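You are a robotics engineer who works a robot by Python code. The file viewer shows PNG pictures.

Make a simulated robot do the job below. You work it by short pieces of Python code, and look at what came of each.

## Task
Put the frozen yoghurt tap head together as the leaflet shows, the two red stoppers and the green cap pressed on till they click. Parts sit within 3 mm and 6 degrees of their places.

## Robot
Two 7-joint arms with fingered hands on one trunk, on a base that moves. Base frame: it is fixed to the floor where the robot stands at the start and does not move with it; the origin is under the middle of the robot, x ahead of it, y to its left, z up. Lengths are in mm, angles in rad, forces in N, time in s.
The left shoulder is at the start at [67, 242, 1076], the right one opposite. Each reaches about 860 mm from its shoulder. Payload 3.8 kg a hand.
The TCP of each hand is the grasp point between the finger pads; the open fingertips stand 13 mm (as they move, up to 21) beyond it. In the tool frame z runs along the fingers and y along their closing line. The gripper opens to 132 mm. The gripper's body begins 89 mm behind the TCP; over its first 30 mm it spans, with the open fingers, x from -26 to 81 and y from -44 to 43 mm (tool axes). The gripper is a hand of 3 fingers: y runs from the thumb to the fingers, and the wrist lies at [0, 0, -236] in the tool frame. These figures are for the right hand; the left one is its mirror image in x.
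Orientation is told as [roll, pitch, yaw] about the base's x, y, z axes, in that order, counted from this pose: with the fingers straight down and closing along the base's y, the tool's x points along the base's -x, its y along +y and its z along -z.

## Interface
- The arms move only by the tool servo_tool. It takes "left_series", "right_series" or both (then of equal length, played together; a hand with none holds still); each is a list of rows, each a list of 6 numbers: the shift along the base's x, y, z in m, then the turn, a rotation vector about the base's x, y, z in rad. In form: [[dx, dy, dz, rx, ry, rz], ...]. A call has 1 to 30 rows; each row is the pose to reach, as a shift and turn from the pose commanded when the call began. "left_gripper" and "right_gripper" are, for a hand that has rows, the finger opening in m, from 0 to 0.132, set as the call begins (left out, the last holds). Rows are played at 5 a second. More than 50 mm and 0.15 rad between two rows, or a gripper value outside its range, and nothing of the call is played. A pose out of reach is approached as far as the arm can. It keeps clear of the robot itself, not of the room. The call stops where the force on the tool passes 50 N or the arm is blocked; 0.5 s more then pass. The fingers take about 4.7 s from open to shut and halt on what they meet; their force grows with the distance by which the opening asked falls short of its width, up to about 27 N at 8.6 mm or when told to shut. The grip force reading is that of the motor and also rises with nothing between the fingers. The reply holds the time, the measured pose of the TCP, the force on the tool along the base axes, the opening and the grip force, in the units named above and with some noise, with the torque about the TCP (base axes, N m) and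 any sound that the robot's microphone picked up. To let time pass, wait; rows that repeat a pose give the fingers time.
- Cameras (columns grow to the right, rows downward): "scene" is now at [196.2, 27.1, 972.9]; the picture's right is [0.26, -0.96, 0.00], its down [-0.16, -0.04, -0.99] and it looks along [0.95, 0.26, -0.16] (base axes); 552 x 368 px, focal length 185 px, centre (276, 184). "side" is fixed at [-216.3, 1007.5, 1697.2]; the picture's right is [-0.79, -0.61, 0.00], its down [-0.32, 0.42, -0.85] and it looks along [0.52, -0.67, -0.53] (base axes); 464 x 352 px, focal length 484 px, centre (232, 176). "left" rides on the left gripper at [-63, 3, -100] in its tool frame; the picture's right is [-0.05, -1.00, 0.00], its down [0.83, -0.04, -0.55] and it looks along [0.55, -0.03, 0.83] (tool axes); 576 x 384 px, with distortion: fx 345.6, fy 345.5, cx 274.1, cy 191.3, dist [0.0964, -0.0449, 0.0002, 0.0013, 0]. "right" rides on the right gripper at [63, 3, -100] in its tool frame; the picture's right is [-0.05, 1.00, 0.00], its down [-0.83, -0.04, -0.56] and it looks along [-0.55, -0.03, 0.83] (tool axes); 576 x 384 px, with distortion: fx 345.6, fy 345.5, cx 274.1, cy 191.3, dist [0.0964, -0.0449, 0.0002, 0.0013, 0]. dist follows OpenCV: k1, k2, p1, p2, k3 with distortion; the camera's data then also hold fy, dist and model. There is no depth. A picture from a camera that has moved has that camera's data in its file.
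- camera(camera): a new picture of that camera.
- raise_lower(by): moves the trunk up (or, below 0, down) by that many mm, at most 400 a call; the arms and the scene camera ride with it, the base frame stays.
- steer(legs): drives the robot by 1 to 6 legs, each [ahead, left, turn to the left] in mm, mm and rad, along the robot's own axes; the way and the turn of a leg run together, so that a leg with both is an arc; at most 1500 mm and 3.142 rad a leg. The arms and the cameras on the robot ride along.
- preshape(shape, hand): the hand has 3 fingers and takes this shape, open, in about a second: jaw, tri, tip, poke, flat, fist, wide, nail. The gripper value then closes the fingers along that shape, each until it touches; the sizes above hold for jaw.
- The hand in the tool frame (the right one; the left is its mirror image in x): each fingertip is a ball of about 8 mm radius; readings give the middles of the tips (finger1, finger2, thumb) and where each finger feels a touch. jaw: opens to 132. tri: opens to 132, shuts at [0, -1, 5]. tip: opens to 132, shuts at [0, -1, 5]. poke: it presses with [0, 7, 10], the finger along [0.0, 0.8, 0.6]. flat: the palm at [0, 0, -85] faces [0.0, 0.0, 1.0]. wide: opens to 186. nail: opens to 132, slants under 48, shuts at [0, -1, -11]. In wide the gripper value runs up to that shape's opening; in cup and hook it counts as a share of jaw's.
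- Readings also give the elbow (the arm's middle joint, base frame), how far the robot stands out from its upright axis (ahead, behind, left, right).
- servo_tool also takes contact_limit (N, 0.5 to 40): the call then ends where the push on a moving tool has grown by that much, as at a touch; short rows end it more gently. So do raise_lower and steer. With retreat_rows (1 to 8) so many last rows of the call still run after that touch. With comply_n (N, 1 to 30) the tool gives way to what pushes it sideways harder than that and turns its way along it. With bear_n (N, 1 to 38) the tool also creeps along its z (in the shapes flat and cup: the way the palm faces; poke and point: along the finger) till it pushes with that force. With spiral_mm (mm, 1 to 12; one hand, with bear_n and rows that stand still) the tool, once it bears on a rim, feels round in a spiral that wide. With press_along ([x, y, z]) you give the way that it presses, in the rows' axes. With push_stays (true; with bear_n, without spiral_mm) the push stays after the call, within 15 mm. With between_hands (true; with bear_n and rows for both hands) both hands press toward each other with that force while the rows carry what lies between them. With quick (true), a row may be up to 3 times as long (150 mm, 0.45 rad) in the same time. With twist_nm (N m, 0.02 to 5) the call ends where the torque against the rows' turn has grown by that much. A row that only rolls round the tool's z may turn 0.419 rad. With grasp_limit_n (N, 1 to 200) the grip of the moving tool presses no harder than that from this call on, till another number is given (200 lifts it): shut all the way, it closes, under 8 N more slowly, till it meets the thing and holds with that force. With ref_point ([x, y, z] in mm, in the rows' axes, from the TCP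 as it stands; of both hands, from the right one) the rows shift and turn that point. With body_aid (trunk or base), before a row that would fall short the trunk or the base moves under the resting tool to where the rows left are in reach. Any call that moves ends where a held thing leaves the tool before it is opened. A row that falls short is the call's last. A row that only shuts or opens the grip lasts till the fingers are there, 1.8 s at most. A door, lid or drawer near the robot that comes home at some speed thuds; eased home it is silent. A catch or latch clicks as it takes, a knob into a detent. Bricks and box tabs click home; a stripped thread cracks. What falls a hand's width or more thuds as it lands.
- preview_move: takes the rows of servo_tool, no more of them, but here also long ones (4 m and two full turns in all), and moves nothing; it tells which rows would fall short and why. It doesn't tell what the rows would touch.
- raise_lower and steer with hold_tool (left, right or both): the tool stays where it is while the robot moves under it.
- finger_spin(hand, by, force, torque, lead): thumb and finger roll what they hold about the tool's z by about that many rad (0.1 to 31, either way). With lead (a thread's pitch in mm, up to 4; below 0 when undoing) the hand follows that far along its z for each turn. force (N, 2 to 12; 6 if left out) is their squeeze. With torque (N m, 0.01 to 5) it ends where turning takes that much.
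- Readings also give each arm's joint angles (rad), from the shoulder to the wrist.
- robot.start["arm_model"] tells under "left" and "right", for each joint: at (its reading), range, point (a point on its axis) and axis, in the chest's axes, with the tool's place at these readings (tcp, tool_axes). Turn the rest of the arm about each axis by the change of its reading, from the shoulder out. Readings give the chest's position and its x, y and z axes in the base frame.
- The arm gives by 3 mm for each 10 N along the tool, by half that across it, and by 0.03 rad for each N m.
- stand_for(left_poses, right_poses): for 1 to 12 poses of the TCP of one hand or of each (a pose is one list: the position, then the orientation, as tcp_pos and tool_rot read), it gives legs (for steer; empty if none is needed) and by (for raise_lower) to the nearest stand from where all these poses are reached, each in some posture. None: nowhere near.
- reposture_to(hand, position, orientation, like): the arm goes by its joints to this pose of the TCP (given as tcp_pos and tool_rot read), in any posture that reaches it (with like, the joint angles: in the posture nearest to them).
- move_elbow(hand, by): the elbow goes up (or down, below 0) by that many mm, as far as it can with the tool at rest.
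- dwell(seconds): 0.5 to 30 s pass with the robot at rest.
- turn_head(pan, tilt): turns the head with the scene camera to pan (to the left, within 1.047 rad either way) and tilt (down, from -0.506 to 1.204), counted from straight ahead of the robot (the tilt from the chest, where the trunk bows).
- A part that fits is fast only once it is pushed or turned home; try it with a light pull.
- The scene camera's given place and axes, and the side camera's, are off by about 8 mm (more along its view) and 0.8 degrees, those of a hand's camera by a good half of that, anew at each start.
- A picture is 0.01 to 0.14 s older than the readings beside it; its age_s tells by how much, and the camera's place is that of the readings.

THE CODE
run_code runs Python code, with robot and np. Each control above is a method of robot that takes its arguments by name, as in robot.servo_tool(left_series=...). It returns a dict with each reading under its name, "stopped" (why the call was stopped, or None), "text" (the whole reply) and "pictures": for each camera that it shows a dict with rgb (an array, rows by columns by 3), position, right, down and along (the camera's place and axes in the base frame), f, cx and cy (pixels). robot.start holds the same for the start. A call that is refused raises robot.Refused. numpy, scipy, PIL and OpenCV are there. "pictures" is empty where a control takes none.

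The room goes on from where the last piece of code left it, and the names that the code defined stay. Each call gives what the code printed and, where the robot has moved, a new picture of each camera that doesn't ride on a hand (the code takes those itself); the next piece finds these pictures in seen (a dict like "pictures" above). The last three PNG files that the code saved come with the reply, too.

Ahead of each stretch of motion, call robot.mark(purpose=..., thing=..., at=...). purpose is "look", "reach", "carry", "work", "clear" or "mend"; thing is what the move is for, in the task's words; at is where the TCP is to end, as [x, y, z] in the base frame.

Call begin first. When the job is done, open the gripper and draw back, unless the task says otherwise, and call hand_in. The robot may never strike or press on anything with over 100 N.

Request:
begin()

```text
The code runs in /workdir/runs/start0.
time: 0.0
left_tcp_pos: [302.8, 319.7, 1156.9]
left_tool_rot: [0.0, 0.0, 0.002]
left_contact_force: [-0.1, 0.4, -0.4]
left_moment: [-0.01, -0.03, 0.01]
left_grip_width: 131.8
left_grip_force: 0.1
left_shape: jaw
left_fingertips: [[-12.0, 74.0, 4.6], [10.9, 74.0, 6.1], [0.2, -75.3, 4.1]]
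left_joint angles: [0.548, 2.124, 0.689, 1.925, -0.735, 1.981, -0.703]
left_elbow: [115.6, 507.9, 1256.6]
right_tcp_pos: [302.8, 13.4, 1287.2]
right_tool_rot: [0.0, 0.001, 0.0]
right_contact_force: [0.5, 0.4, -0.3]
right_moment: [-0.01, -0.01, -0.02]
right_grip_width: 132.0
right_grip_force: 0.2
right_shape: jaw
right_fingertips: [[11.5, 74.7, 4.8], [-12.4, 74.3, 5.1], [0.1, -74.4, 3.9]]
right_joint angles: [2.943, 0.723, -1.321, 1.292, 2.478, -2.011, -0.093]
right_elbow: [261.9, -242.7, 1378.3]
trunk travel left (down, up): [-387.0, 95.0]
robot x, y, heading: [1.0, -2.0, 0.002]
stands out: [390.0, 280.0, 584.0, 313.0]
chest position: [37.5, -0.9, 1086.3]
chest axes: [[0.9026, 0.0, -0.4304], [0.0, 1.0, 0.0], [0.4304, 0.0, 0.9026]]
head pan, tilt: [0.265, 0.164]
at 0 s; pictures: scene, side
```

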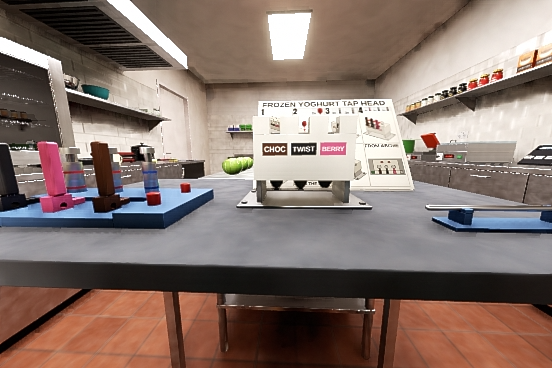

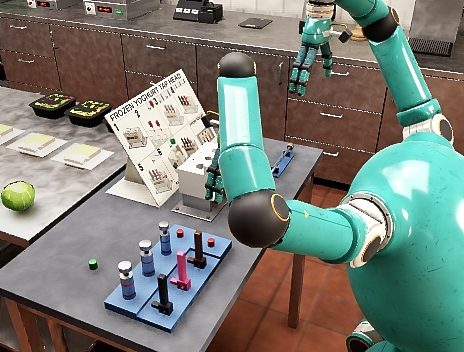

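```python
from PIL import Image
import json
def save(p,name,s=2,box=None):
    im=Image.fromarray(np.asarray(p['rgb']).astype(np.uint8))
    if box: im=im.crop(box)
    im=im.resize((int(im.width*s),int(im.height*s)),Image.LANCZOS)
    im.save(name)
P={}
for c in ['scene','side','left','right']:
    r=robot.camera(camera=c)
    P[c]=r['pictures'][c]
    print(c,{k:v for k,v in P[c].items() if k!='rgb'})
save(P['left'],'l.png');save(P['right'],'r.png');save(P['side'],'s.png',3)
print(robot.start.keys())
print(robot.start['arm_model'])
```

```text
scene {'position': array([196.2,  27.1, 972.9]), 'right': array([ 0.2627, -0.9649,  0.    ]), 'down': array([-0.1571, -0.0428, -0.9867]), 'along': array([ 0.952 ,  0.2592, -0.1628]), 'f': 185.0, 'cx': 276.0, 'cy': 184.0, 'age_s': 0.036}
side {'position': array([-216.3, 1007.5, 1697.2]), 'right': array([-0.7907, -0.6121,  0.    ]), 'down': array([-0.3216,  0.4154, -0.8509]), 'along': array([ 0.5209, -0.6729, -0.5253]), 'f': 483.6, 'cx': 232.0, 'cy': 176.0, 'age_s': 0.102}
left {'position': array([ 366.7,  323.2, 1256.8]), 'right': array([ 0.0518, -0.9987,  0.001 ]), 'down': array([-0.8309, -0.0425,  0.5547]), 'along': array([-0.5539, -0.0296, -0.8321]), 'f': 345.6, 'cx': 274.1, 'cy': 191.3, 'fy': 345.5, 'dist': array([ 0.0964, -0.0449,  0.0002,  0.0013,  0.    ]), 'model': 'radial', 'age_s': 0.042}
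right {'position': array([ 240.6,   16.9, 1387. ]), 'right': array([ 0.0534,  0.9985, -0.0015]), 'down': array([ 0.8311, -0.0436,  0.5544]), 'along': array([ 0.5536, -0.0309, -0.8322]), 'f': 345.6, 'cx': 274.1, 'cy': 191.3, 'fy': 345.5, 'dist': array([ 0.0964, -0.0449,  0.0002,  0.0013,  0.    ]), 'model': 'radial', 'age_s': 0.049}
dict_keys(['stopped', 'text', 'time', 'left_tcp_pos', 'left_tool_rot', 'left_contact_force', 'left_moment', 'left_grip_width', 'left_grip_force', 'left_shape', 'left_fingertips', 'left_joint angles', 'left_elbow', 'right_tcp_pos', 'right_tool_rot', 'right_contact_force', 'right_moment', 'right_grip_width', 'right_grip_force', 'right_shape', 'right_fingertips', 'right_joint angles', 'right_elbow', 'trunk travel left (down, up)', 'robot x, y, heading', 'stands out', 'chest position', 'chest axes', 'head pan, tilt', 'pictures', 'arm_model'])
{'left': {'at': [0.54751, 2.12354, 0.68871, 1.9258, -0.73531, 1.98147, -0.70267], 'range': [[-1.15192, 2.96706], [-0.40143, 2.56563], [-2.56563, 2.56563], [0.03491, 2.51327], [-2.86234, 2.86234], [-2.00713, 2.00713], [-3.00197, 3.00197]], 'point': [[20.0, 173.9, 0.0], [30.6, 242.0, 2.8], [18.0, 325.4, 50.3], [-1.3, 507.3, 185.7], [33.1, 460.3, 266.6], [106.6, 318.8, 391.3], [130.3, 318.8, 341.6]], 'axis': [[0.0, -0.9553, -0.2955], [0.8539, -0.1538, 0.4972], [0.1302, -0.8619, -0.4901], [0.9317, 0.2754, -0.2368], [-0.3631, 0.6989, -0.6162], [0.6882, 0.647, 0.3283], [-0.4309, 0.0004, 0.9024]], 'slides': [False, False, False, False, False, False, False], 'tcp': [208.5, 318.7, 178.0], 'tool_axes': [[-0.9024, -0.001, -0.4309], [-0.0007, 1.0, -0.0008], [0.4309, -0.0004, -0.9024]]}, 'right': {'at': [2.94228, 0.72204, -1.32121, 1.29154, 2.47784, -2.0101, -0.09268], 'range': [[-1.15192, 2.96706], [-0.40143, 2.56563], [-2.56563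, 2.56563], [0.03491, 2.51327], [-2.86234, 2.86234], [-2.00713, 2.00713], [-3.00197, 3.00197]], 'point': [[20.0, -173.9, 0.0], [24.0, -231.0, 38.6], [41.5, -243.3, 132.9], [77.4, -243.2, 357.7], [73.7, -168.9, 424.1], [51.9, 13.4, 509.1], [75.6, 13.5, 459.5]], 'axis': [[0.0, -0.9553, 0.2955], [0.9802, -0.0585, -0.1892], [0.1806, -0.1272, 0.9753], [-0.9699, -0.1879, 0.1551], [-0.1074, 0.9011, 0.4201], [0.8987, -0.0927, 0.4286], [0.4305, 0.0002, -0.9026]], 'slides': [False, False, False, False, False, False, False], 'tcp': [153.7, 13.5, 295.8], 'tool_axes': [[-0.9026, 0.0002, -0.4305], [0.0001, 1.0, 0.0002], [0.4305, 0.0002, -0.9026]]}}
at 0 s; pictures: l.png, r.png, s.png
```

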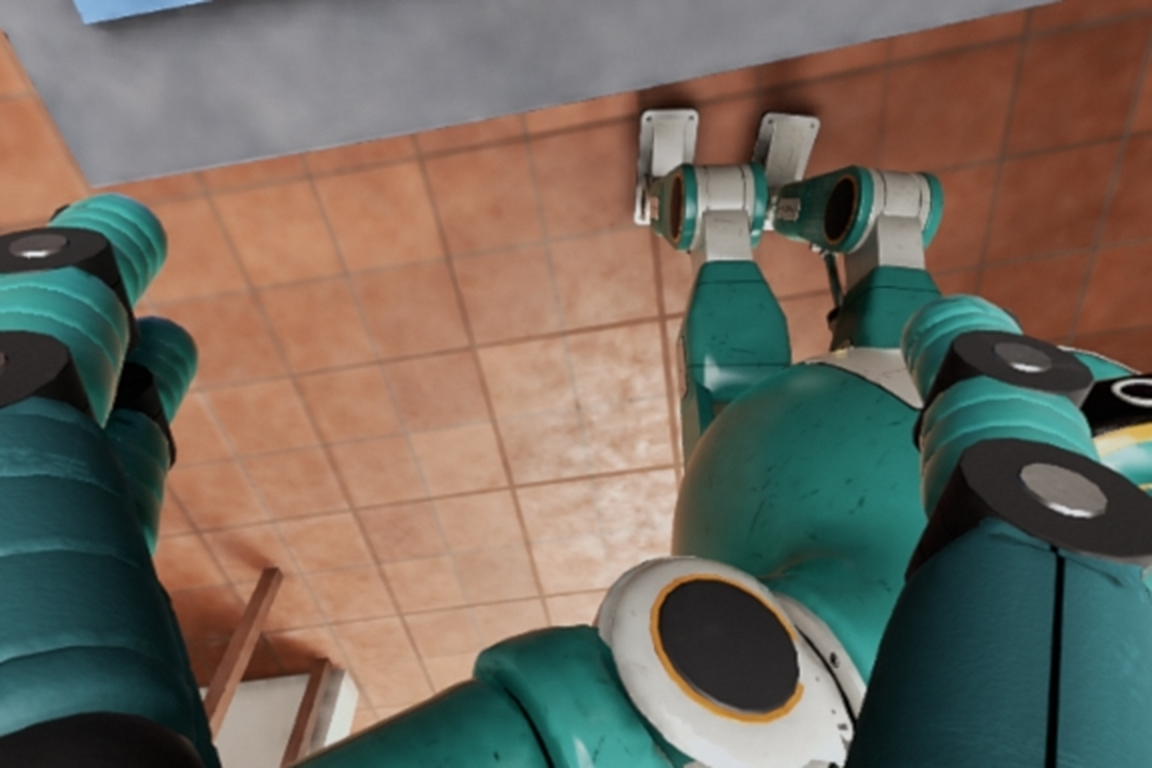

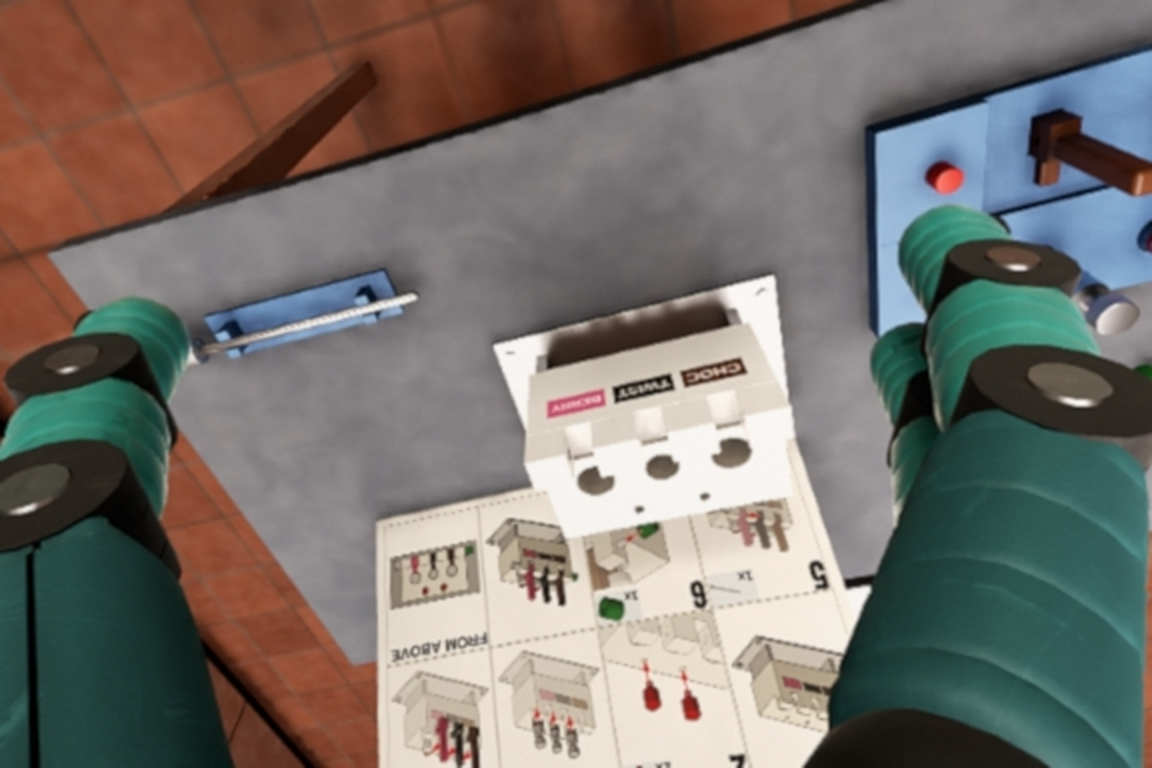

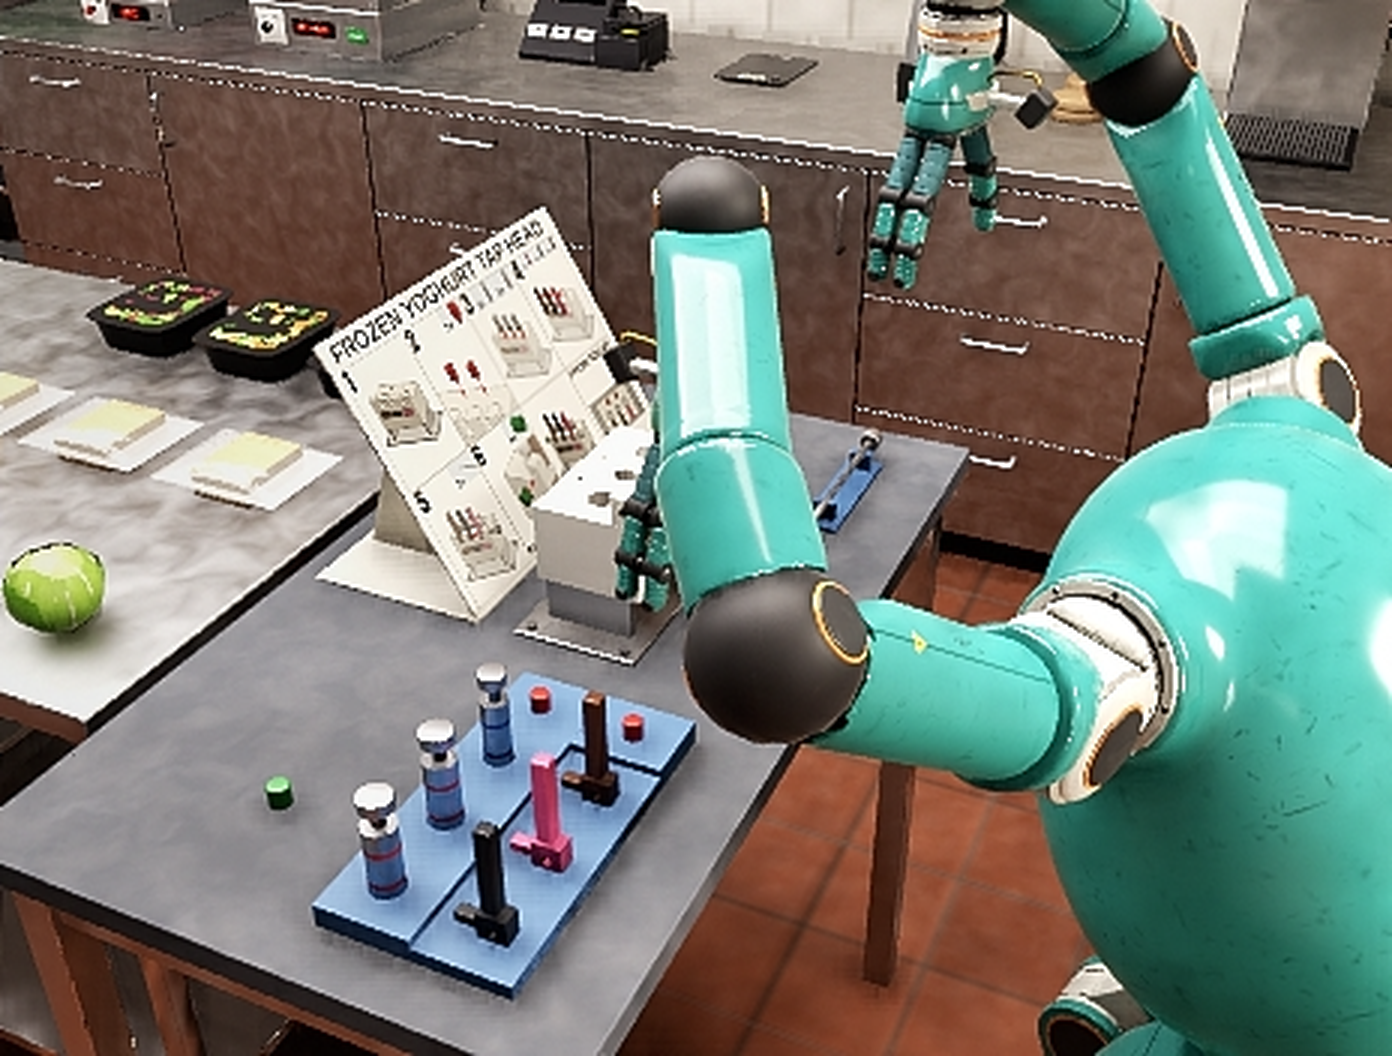

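```python
def grab(c,n=6):
    ims=[];
    for i in range(n):
        p=robot.camera(camera=c)['pictures'][c]
        ims.append(np.asarray(p['rgb']).astype(np.float32))
    p=dict(p); p['rgb']=np.clip(np.mean(ims,0),0,255).astype(np.uint8)
    return p
for c in ['scene','side','right']:
    P[c]=grab(c)
P0=dict(P)
im=Image.fromarray(P['right']['rgb']).rotate(180).crop((130,0,410,260)).resize((1400,1300),Image.LANCZOS); im.save('r.png')
save(P['scene'],'sc.png',6,(220,85,440,225))
save(P['side'],'s.png',8,(95,60,235,230))
print(robot.camera(camera='right')['text'])
```

```text
taken
at 0 s; pictures: r.png, sc.png, s.png
```

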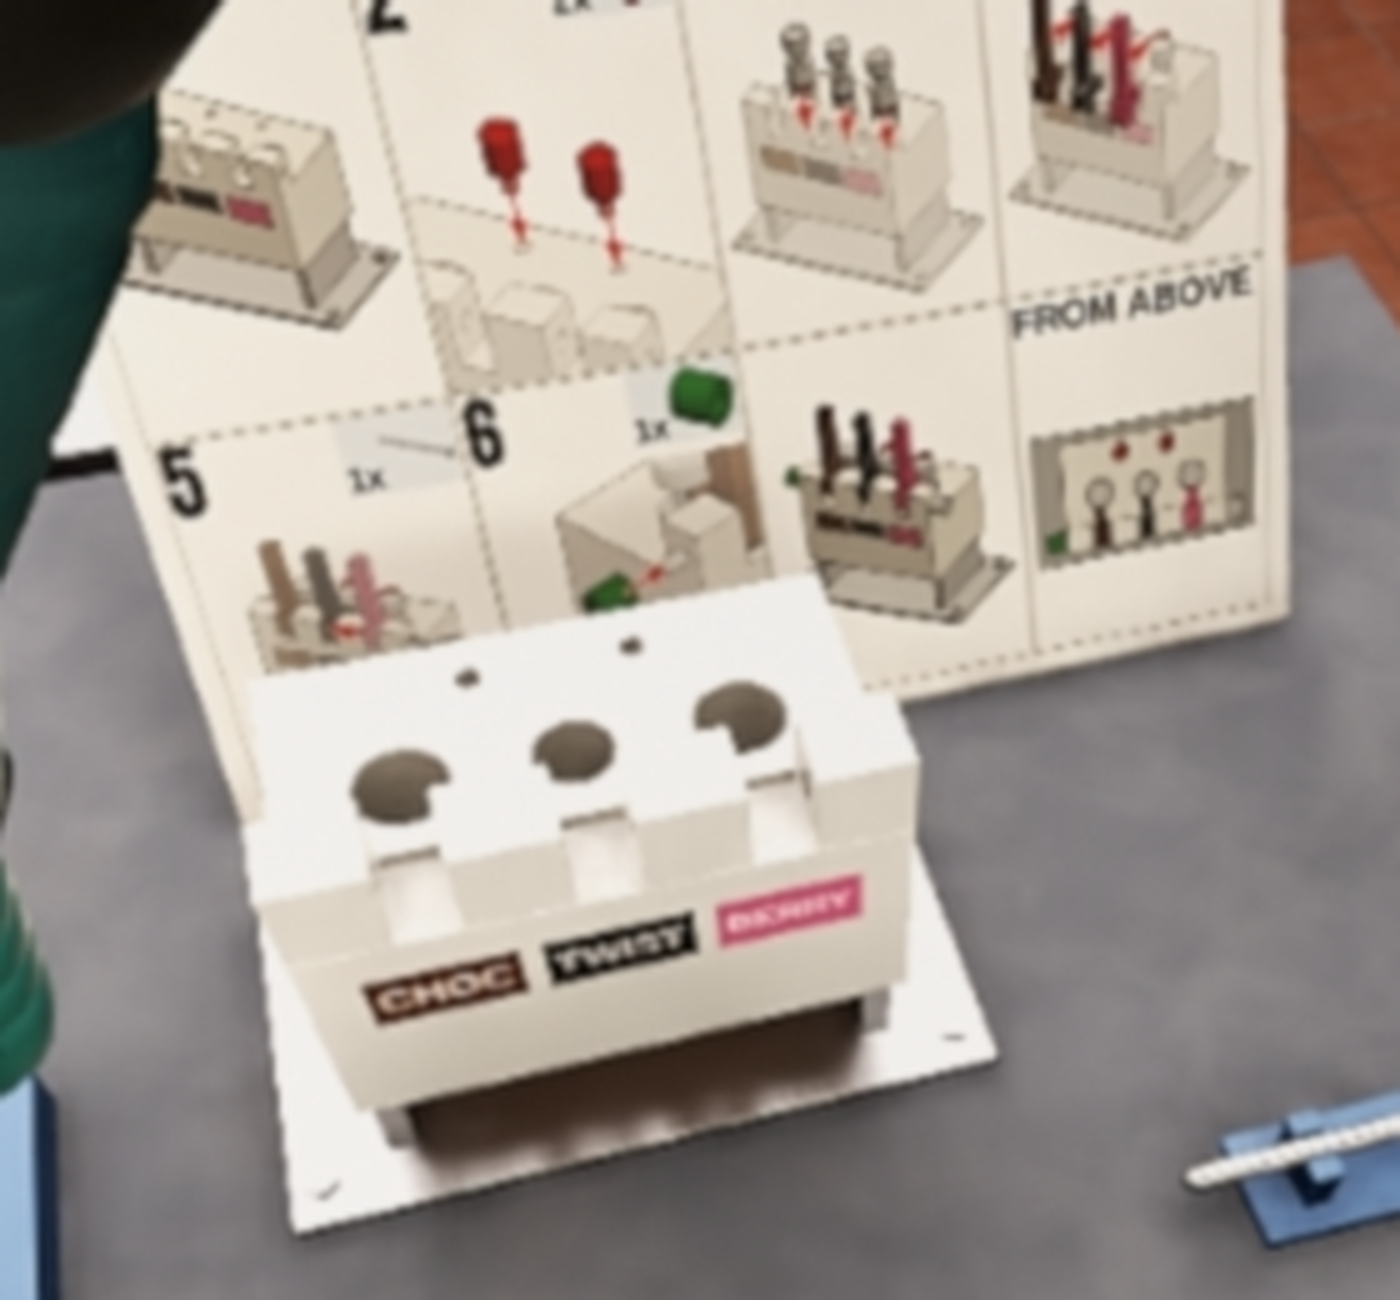

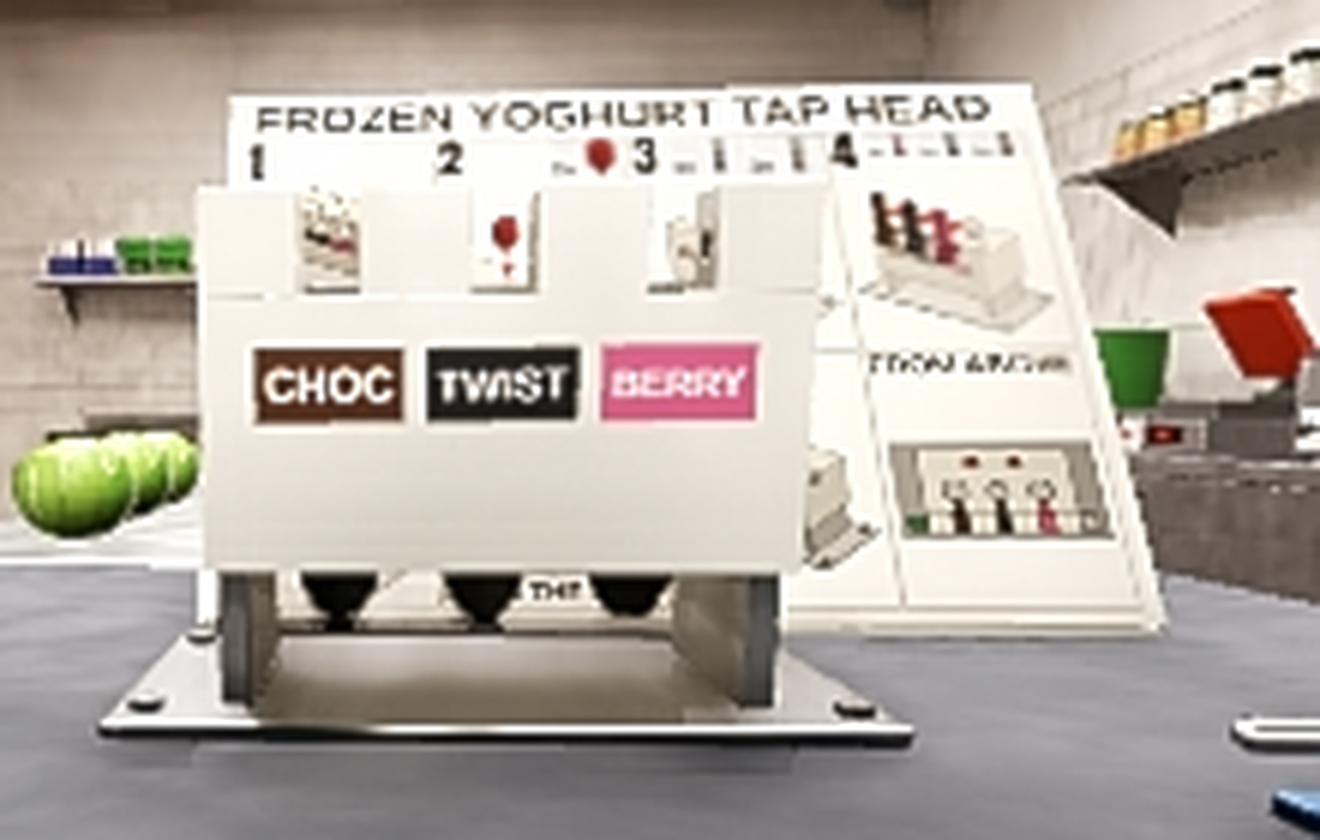

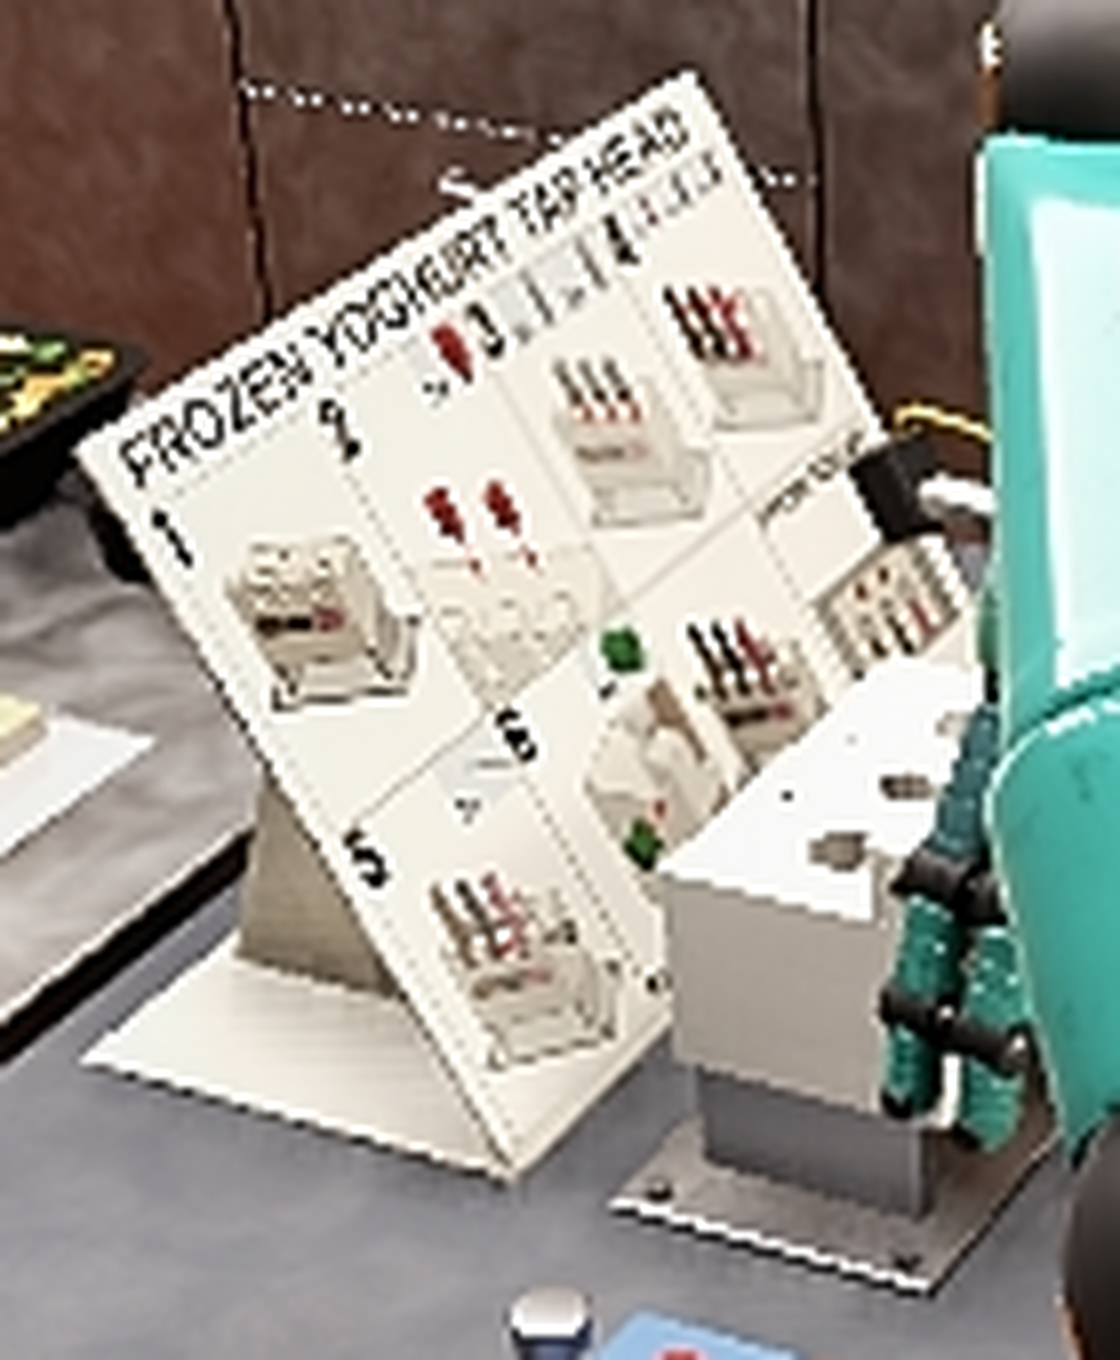

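```python
import cv2
from PIL import ImageDraw
from scipy.spatial.transform import Rotation as Rot
def K(p): return np.array([[p['f'],0,p['cx']],[0,p.get('fy',p['f']),p['cy']],[0,0,1.]])
def Rc(p): return np.array([p['right'],p['down'],p['along']]).T
def ray(p,uv):
    d=p.get('dist',None)
    xy=cv2.undistortPoints(np.array([[uv]],float),K(p),np.array(d,float) if d is not None else None)[0,0]
    v=Rc(p)@np.array([xy[0],xy[1],1.]); return np.array(p['position'],float),v/np.linalg.norm(v)
def proj(p,X):
    X=np.atleast_2d(np.array(X,float)); c=(X-p['position'])@Rc(p)
    d=p.get('dist',None)
    uv,_=cv2.projectPoints(c,np.zeros(3),np.zeros(3),K(p),np.array(d,float) if d is not None else np.zeros(5))
    return uv[:,0]
def onz(p,uv,z):
    o,v=ray(p,uv); return o+v*(z-o[2])/v[2]
def tri(*obs):
    A=np.zeros((3,3));b=np.zeros(3);rs=[]
    for p,uv in obs:
        o,v=ray(p,uv);M=np.eye(3)-np.outer(v,v);A+=M;b+=M@o;rs.append((o,M))
    X=np.linalg.solve(A,b);return X.round(1),[round(float(np.linalg.norm(M@(X-o))),1) for o,M in rs]
def zoom(p,name,box,s=6,step=10,pts=None,gamma=None):
    a=np.asarray(p['rgb']).astype(np.uint8)
    if gamma: a=(255*(a/255.)**gamma).astype(np.uint8)
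    box=[int(round(b)) for b in box]
    im=Image.fromarray(a).crop(box); im=im.resize((int(im.width*s),int(im.height*s)),Image.BICUBIC)
    d=ImageDraw.Draw(im)
    # coordinates: pixel i spans i..i+1
    for u in range((box[0]//step+1)*step,box[2],step):
        x=(u-box[0])*s; d.line([(x,0),(x,8)],fill=(255,255,0)); d.text((x+2,8),str(u),fill=(255,255,0))
        for v in range((box[1]//step+1)*step,box[3],step):
            y=(v-box[1])*s; d.point([(x,y),(x+1,y),(x-1,y),(x,y+1),(x,y-1)],fill=(0,255,0))
    for v in range((box[1]//step+1)*step,box[3],step):
        y=(v-box[1])*s; d.line([(0,y),(8,y)],fill=(255,255,0)); d.text((10,y-4),str(v),fill=(255,255,0))
    if pts is not None:
        for u,v in pts:
            x=(u-box[0])*s;y=(v-box[1])*s; d.ellipse([x-1.5,y-1.5,x+1.5,y+1.5],fill=(255,0,255))
    im.save(name)
zoom(P['scene'],'a.png',(0,130,220,240),6)
zoom(P['side'],'b.png',(80,210,240,340),8)
zoom(P['scene'],'c.png',(410,190,552,245),9)
```

```text
at 0 s; pictures: a.png, b.png, c.png
```

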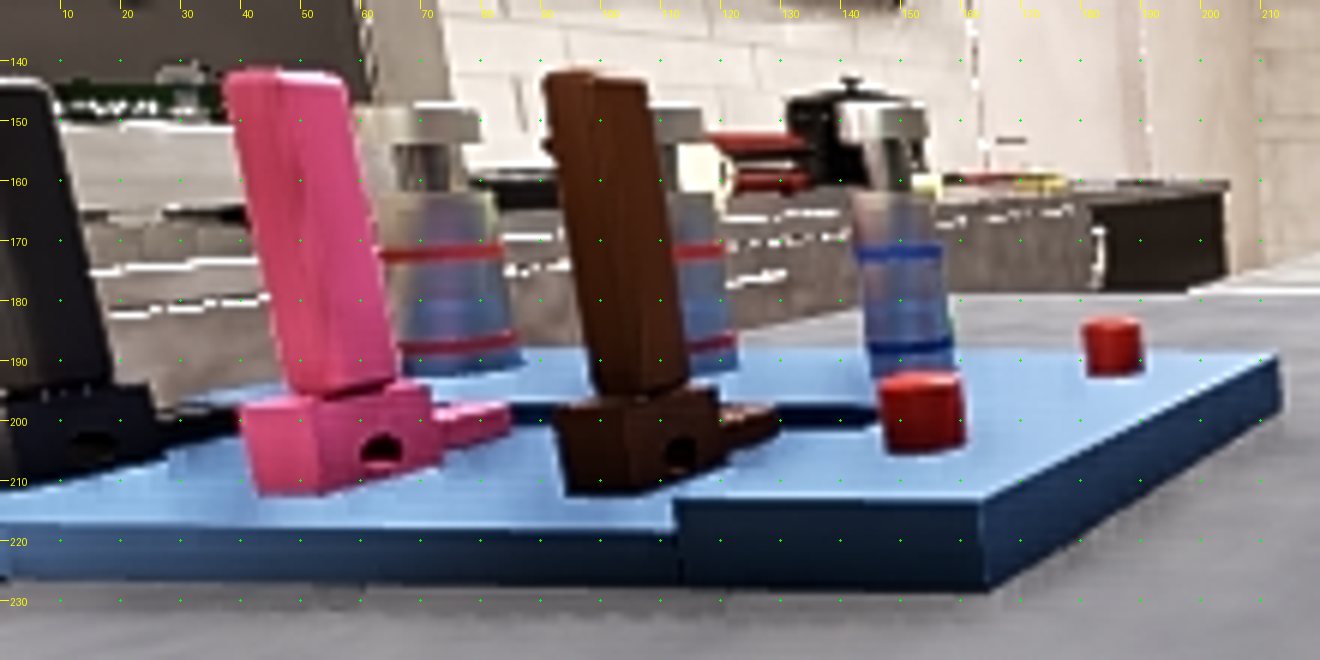

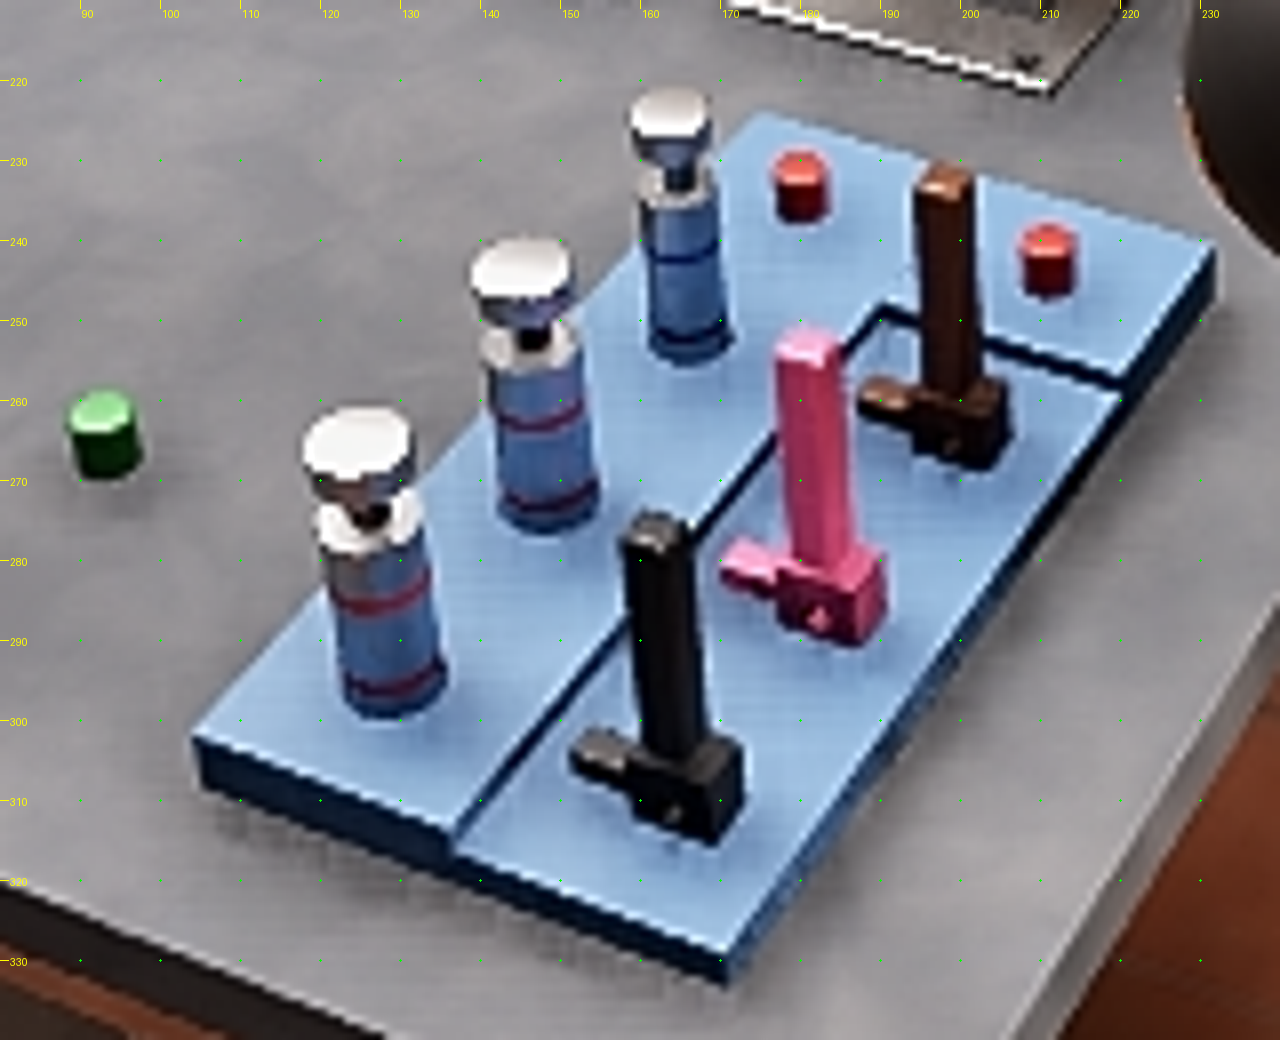

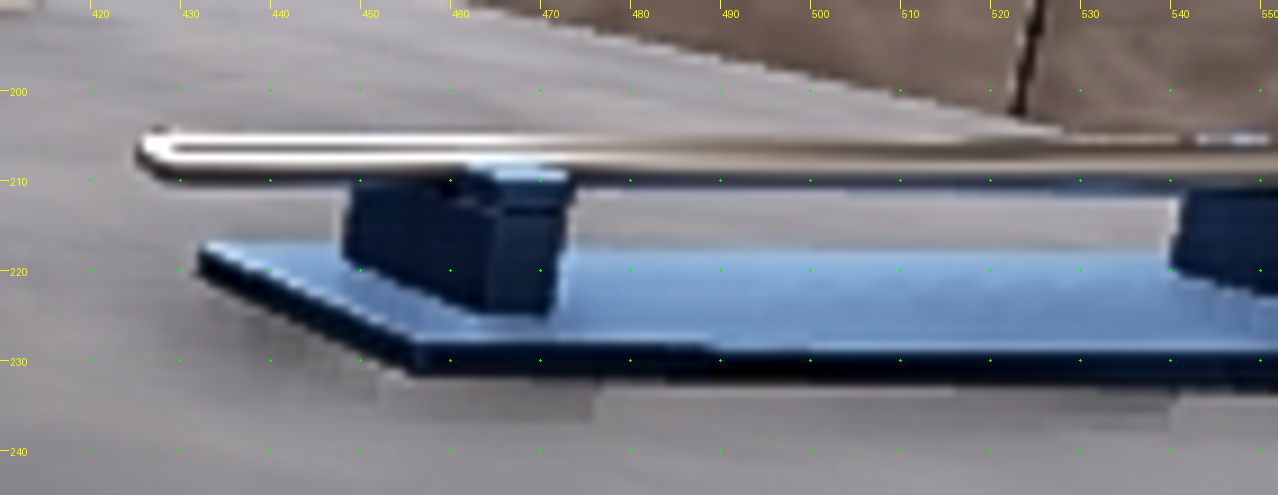

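```python
zoom(P['right'],'a.png',(240,125,410,280),8,gamma=3)
zoom(P['scene'],'b.png',(230,105,380,215),8,gamma=2)
zoom(P['right'],'c.png',(420,15,576,200),6)
```

```text
at 0 s; pictures: a.png, b.png, c.png
```

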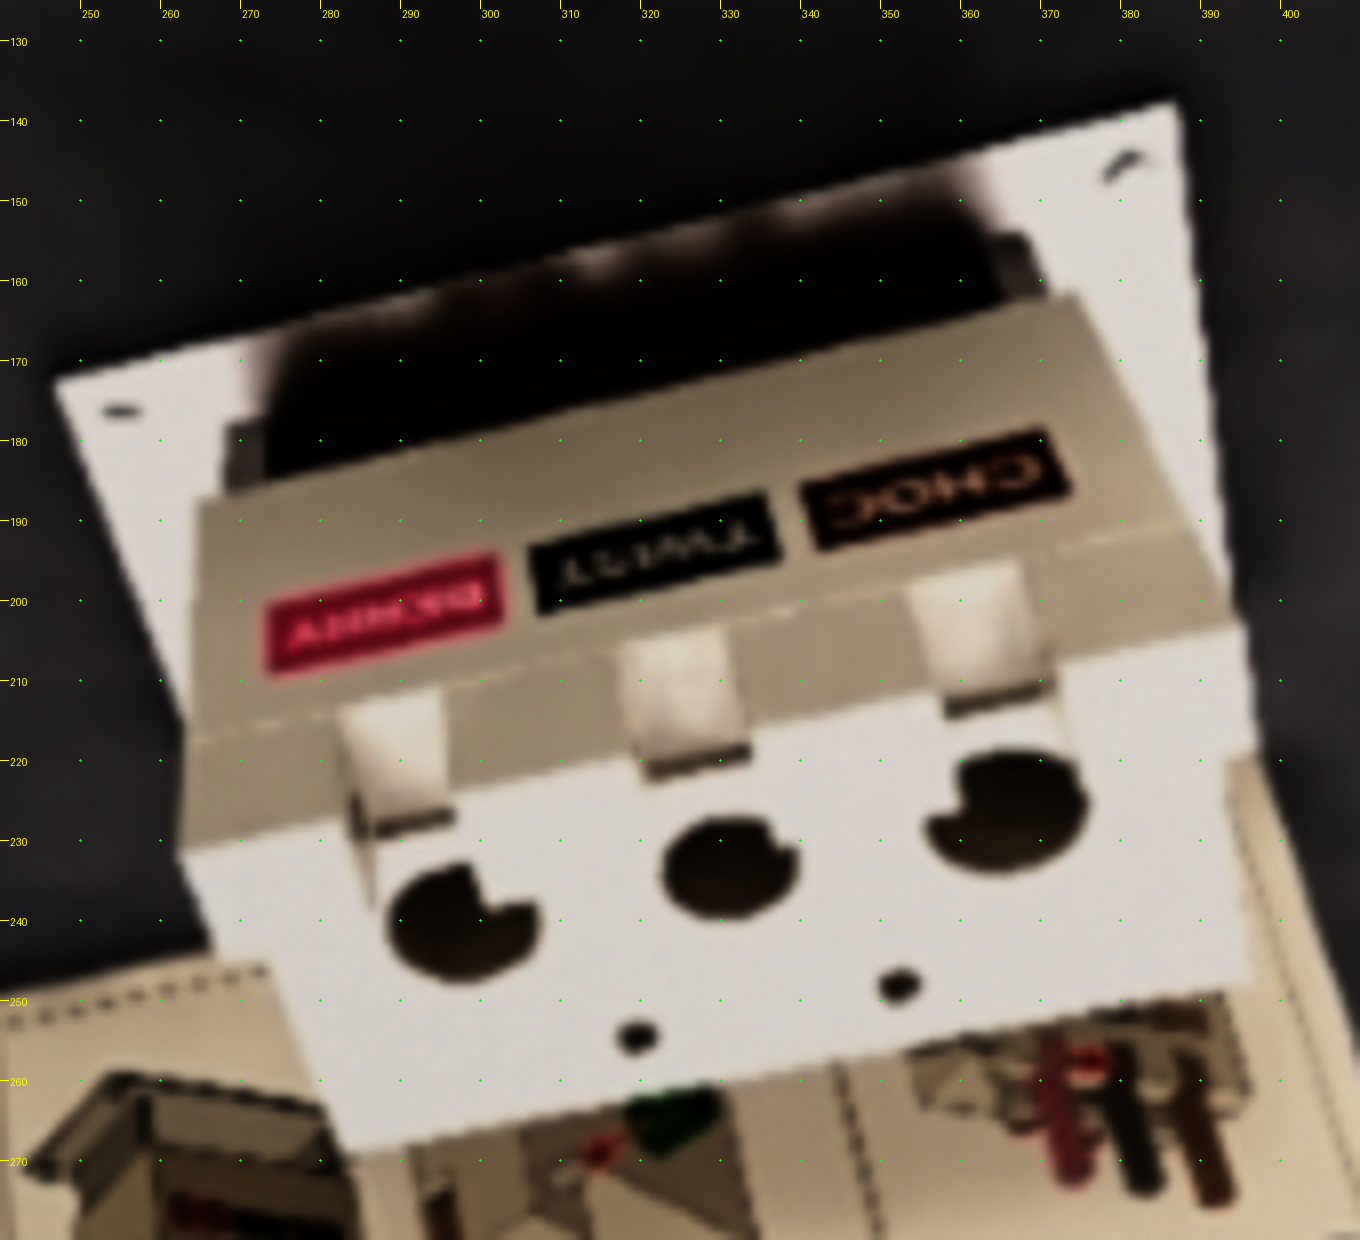

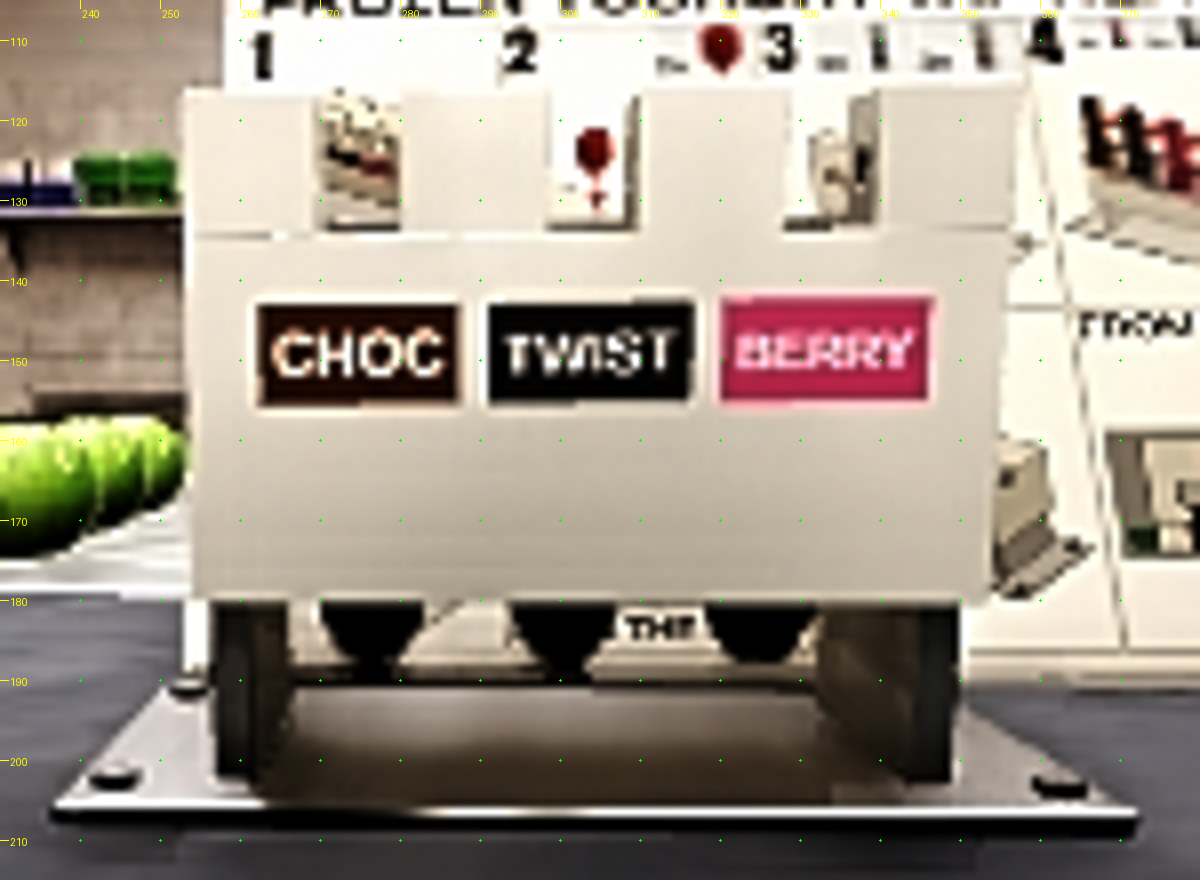

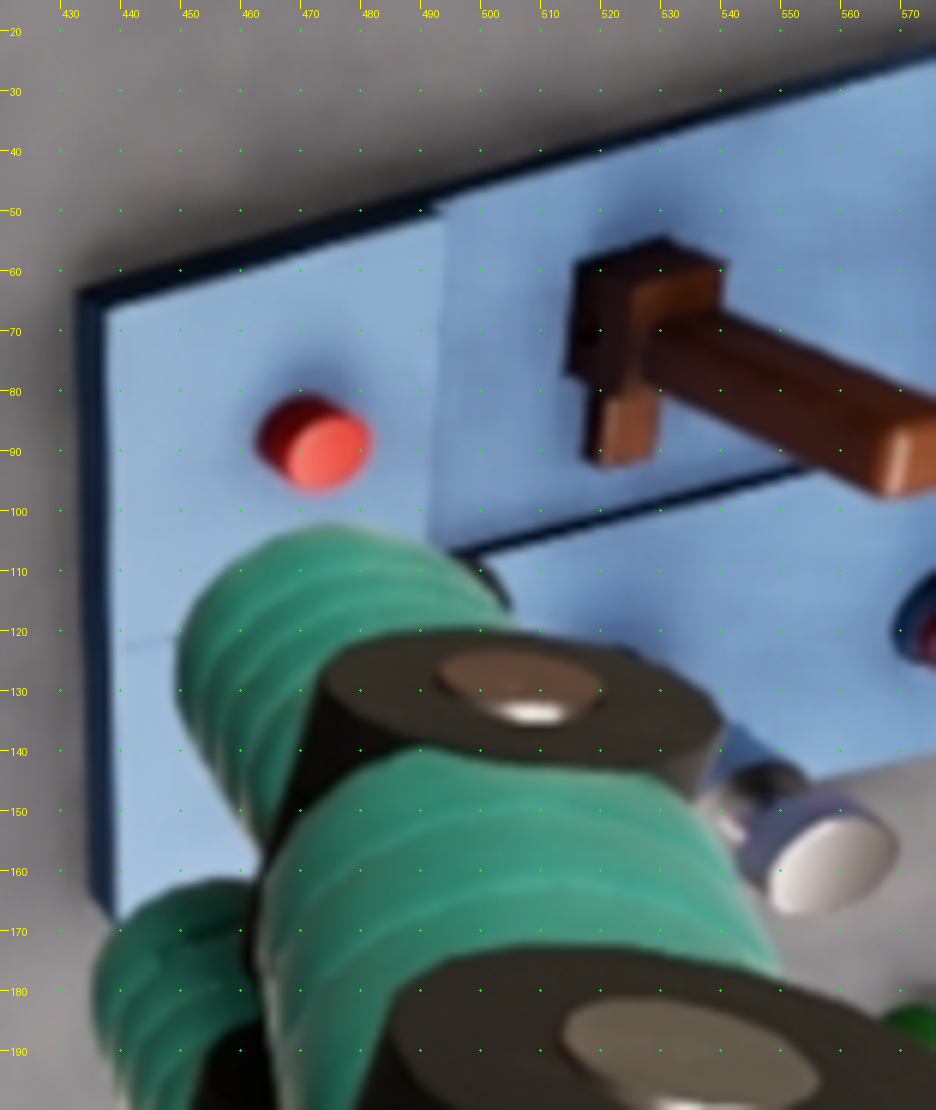

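```python
np.set_printoptions(precision=2,suppress=True,linewidth=160)
S,D,Rr=P0['scene'],P0['side'],P0['right']
obs0={
'plateFL':[(S,(236.5,205.5)),(Rr,(387.3,137.3)),(D,(211,221.3))],
'plateFR':[(S,(372.3,206.5)),(Rr,(246.6,172.5))],
'topFL':[(S,(252.7,116.0)),(Rr,(395.3,202.8))],
'topFR':[(S,(358,115.8)),(Rr,(262.2,231.5))],
'botFL':[(S,(254,179.8)),(Rr,(374.6,161.2))],
'botFR':[(S,(353.7,180.3)),(Rr,(264.5,187.2))],
'chocTL':[(S,(262.1,142.8)),(Rr,(374.3,186.8))],
'chocBL':[(S,(262.2,155.6)),(Rr,(370.8,178.2))],
'berryTR':[(S,(346.7,142)),(Rr,(273,209.6))],
'berryBR':[(S,(346,155)),(Rr,(273,200.8))],
'stop1':[(S,(153.3,192.7)),(Rr,(474.7,90.3)),(D,(211,240.5))],
'stop2':[(S,(185.2,183.5)),(D,(180,231.3))],
'trayFR':[(S,(163.7,213.3)),(Rr,(437.7,66.5)),(D,(232,240.7))],
'trayBR':[(S,(213,188.5)),(D,(175,223.7))],
'pblue':[(S,(147,147.3)),(Rr,(558.5,159)),(D,(163.7,224))],
'pred1':[(S,(108.5,147.3)),(D,(145,243.5))],
'pred2':[(S,(69,147.3)),(D,(124.5,265))],
'brown':[(S,(99,142)),(D,(198,232.5))],
'pink':[(S,(47,142)),(D,(181,253))],
}
for k,o in obs0.items(): print(k,*tri(*o))
for k,uv in dict(green=(92.7,261.3)).items(): print(k,onz(D,uv,895))
print(onz(D,(162,276.5),985))
print('rod',onz(Rr,(208,148.5),905),onz(Rr,(100,175),905), tri((S,(425.5,207)),(Rr,(208.5,148.5))))
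```

```text
plateFL [491.2 183.8 877.8] [2.3, 4.7, 3.6]
plateFR [534.3 -48.7 883.7] [2.6, 2.6]
topFL [ 499.8  151.4 1035.2] [1.0, 1.0]
topFR [ 538.5  -17.4 1034. ] [1.9, 1.9]
botFL [501.  152.  926.6] [1.2, 1.2]
botFR [537.6 -17.2 927.2] [2.2, 2.2]
chocTL [504.1 136.8 991.1] [1.1, 1.1]
chocBL [503.8 137.  969.3] [1.2, 1.2]
berryTR [534.4  -2.5 992. ] [1.5, 1.5]
berryBR [534.3  -2.6 970.4] [1.5, 1.5]
stop1 [411.4 279.4 912.2] [2.3, 3.9, 2.8]
stop2 [502.6 300.8 912.3] [1.2, 1.2]
trayFR [381.4 231.  894.5] [1.6, 3.7, 2.7]
trayBR [551.  270.  895.2] [0.6, 0.6]
pblue [484.2 367.6 982.8] [2.4, 4.5, 3.2]
pred1 [469.8 447.4 984.1] [1.2, 1.2]
pred2 [450.8 525.8 984.6] [0.7, 0.7]
brown [394.6 348.5 989.3] [0.2, 0.2]
pink [376.7 426.3 989.3] [0.4, 0.4]
green [605.55 504.7  895.  ]
[360.37 502.39 985.  ]
rod [476.65 -98.6  905.  ] [ 515.42 -276.9   905.  ] (array([476.9, -99.9, 903.1]), [1.8, 1.8])
at 0 s; pictures: none, as the robot has not moved
```

```python
th=0.218
U=np.array([np.cos(th),np.sin(th),0]);V=np.array([-np.sin(th),np.cos(th),0]);Z=np.array([0,0,1.])
for uv in [(25,127.5),(440,0),(178,332)]: print('edge',onz(Rr,uv,880))
for k,uv in dict(b1=(365.7,226.3),b2=(331.2,233.5),b3=(298,240.3),h1=(352.4,248.1),h2=(319.6,254.6),BR=(283.5,269)).items(): print(k,onz(Rr,uv,1008))
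print('leaf TL',tri((S,(258,101)),(D,(104.5,115))),'TR',tri((S,(391.5,99)),(D,(181.5,69))),'BL',onz(D,(158.5,208),878), 'BR',onz(Rr,(188,260),880))
def pose(p,r): return [float(x) for x in list(p)+list(r)]
L=[pose((411,279,910),(0,0,th)),pose((502,300,910),(0,0,th)),pose((450,525,1010),(0,0,th)),pose((360,502,980),(0,0,th)),
   pose((600,60,1060),(0,0,th)),pose((575,30,1140),(0,0,th)),pose((500,12,1100),(0,0,th)),pose((605,505,890),(0,0,th))]
Rp=[pose((508,-245,908),(0,0,th+np.pi/2)),pose((585,-180,1020),(0,0,th+np.pi/2)),pose((556,-35,1020),(0,0,th+np.pi/2))]
print(robot.stand_for(left_poses=L,right_poses=Rp))
for l in L: print(l,robot.stand_for(left_poses=[l])['text'])
for l in Rp: print(l,robot.stand_for(right_poses=[l])['text'])
```

```text
edge [ 441.31 -374.78  880.  ]
edge [301.15 220.64 880.  ]
edge [ 964.04 -249.68  880.  ]
b1 [ 558.25  127.71 1008.  ]
b2 [ 569.27   80.31 1008.  ]
b3 [ 579.86   32.87 1008.  ]
h1 [ 598.69  112.07 1008.  ]
h2 [ 609.61   64.51 1008.  ]
BR [ 637.18    9.57 1008.  ]
leaf TL (array([ 807.5,  256.5, 1143. ]), [1.9, 1.9]) TR (array([ 902.6, -160.9, 1141.2]), [5.9, 5.9]) BL [656.69 229.46 878.  ] BR [ 734.75 -183.96  880.  ]
{'stopped': None, 'text': 'legs: [[150.0, -75.0, 0.0]]\nby: -100.0', 'legs': [[150.0, -75.0, 0.0]], 'by': -100.0, 'pictures': {}}
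[411.0, 279.0, 910.0, 0.0, 0.0, 0.218] legs: []
by: 0.0
[502.0, 300.0, 910.0, 0.0, 0.0, 0.218] legs: []
by: 0.0
[450.0, 525.0, 1010.0, 0.0, 0.0, 0.218] legs: []
by: 0.0
[360.0, 502.0, 980.0, 0.0, 0.0, 0.218] legs: []
by: 0.0
[600.0, 60.0, 1060.0, 0.0, 0.0, 0.218] legs: [[150.0, 0.0, 0.0]]
by: 0.0
[575.0, 30.0, 1140.0, 0.0, 0.0, 0.218] legs: [[150.0, -75.0, 0.0]]
by: 0.0
[500.0, 12.0, 1100.0, 0.0, 0.0, 0.218] legs: [[75.0, 0.0, 0.0]]
by: 0.0
[605.0, 505.0, 890.0, 0.0, 0.0, 0.218] legs: [[75.0, 75.0, 0.0]]
by: 0.0
[508.0, -245.0, 908.0, 0.0, 0.0, 1.7887963267948965] legs: []
by: 0.0
[585.0, -180.0, 1020.0, 0.0, 0.0, 1.7887963267948965] legs: [[75.0, 0.0, 0.0]]
by: 0.0
[556.0, -35.0, 1020.0, 0.0, 0.0, 1.7887963267948965] legs: [[75.0, 0.0, 0.0]]
by: 0.0
at 0 s; pictures: scene, side
```

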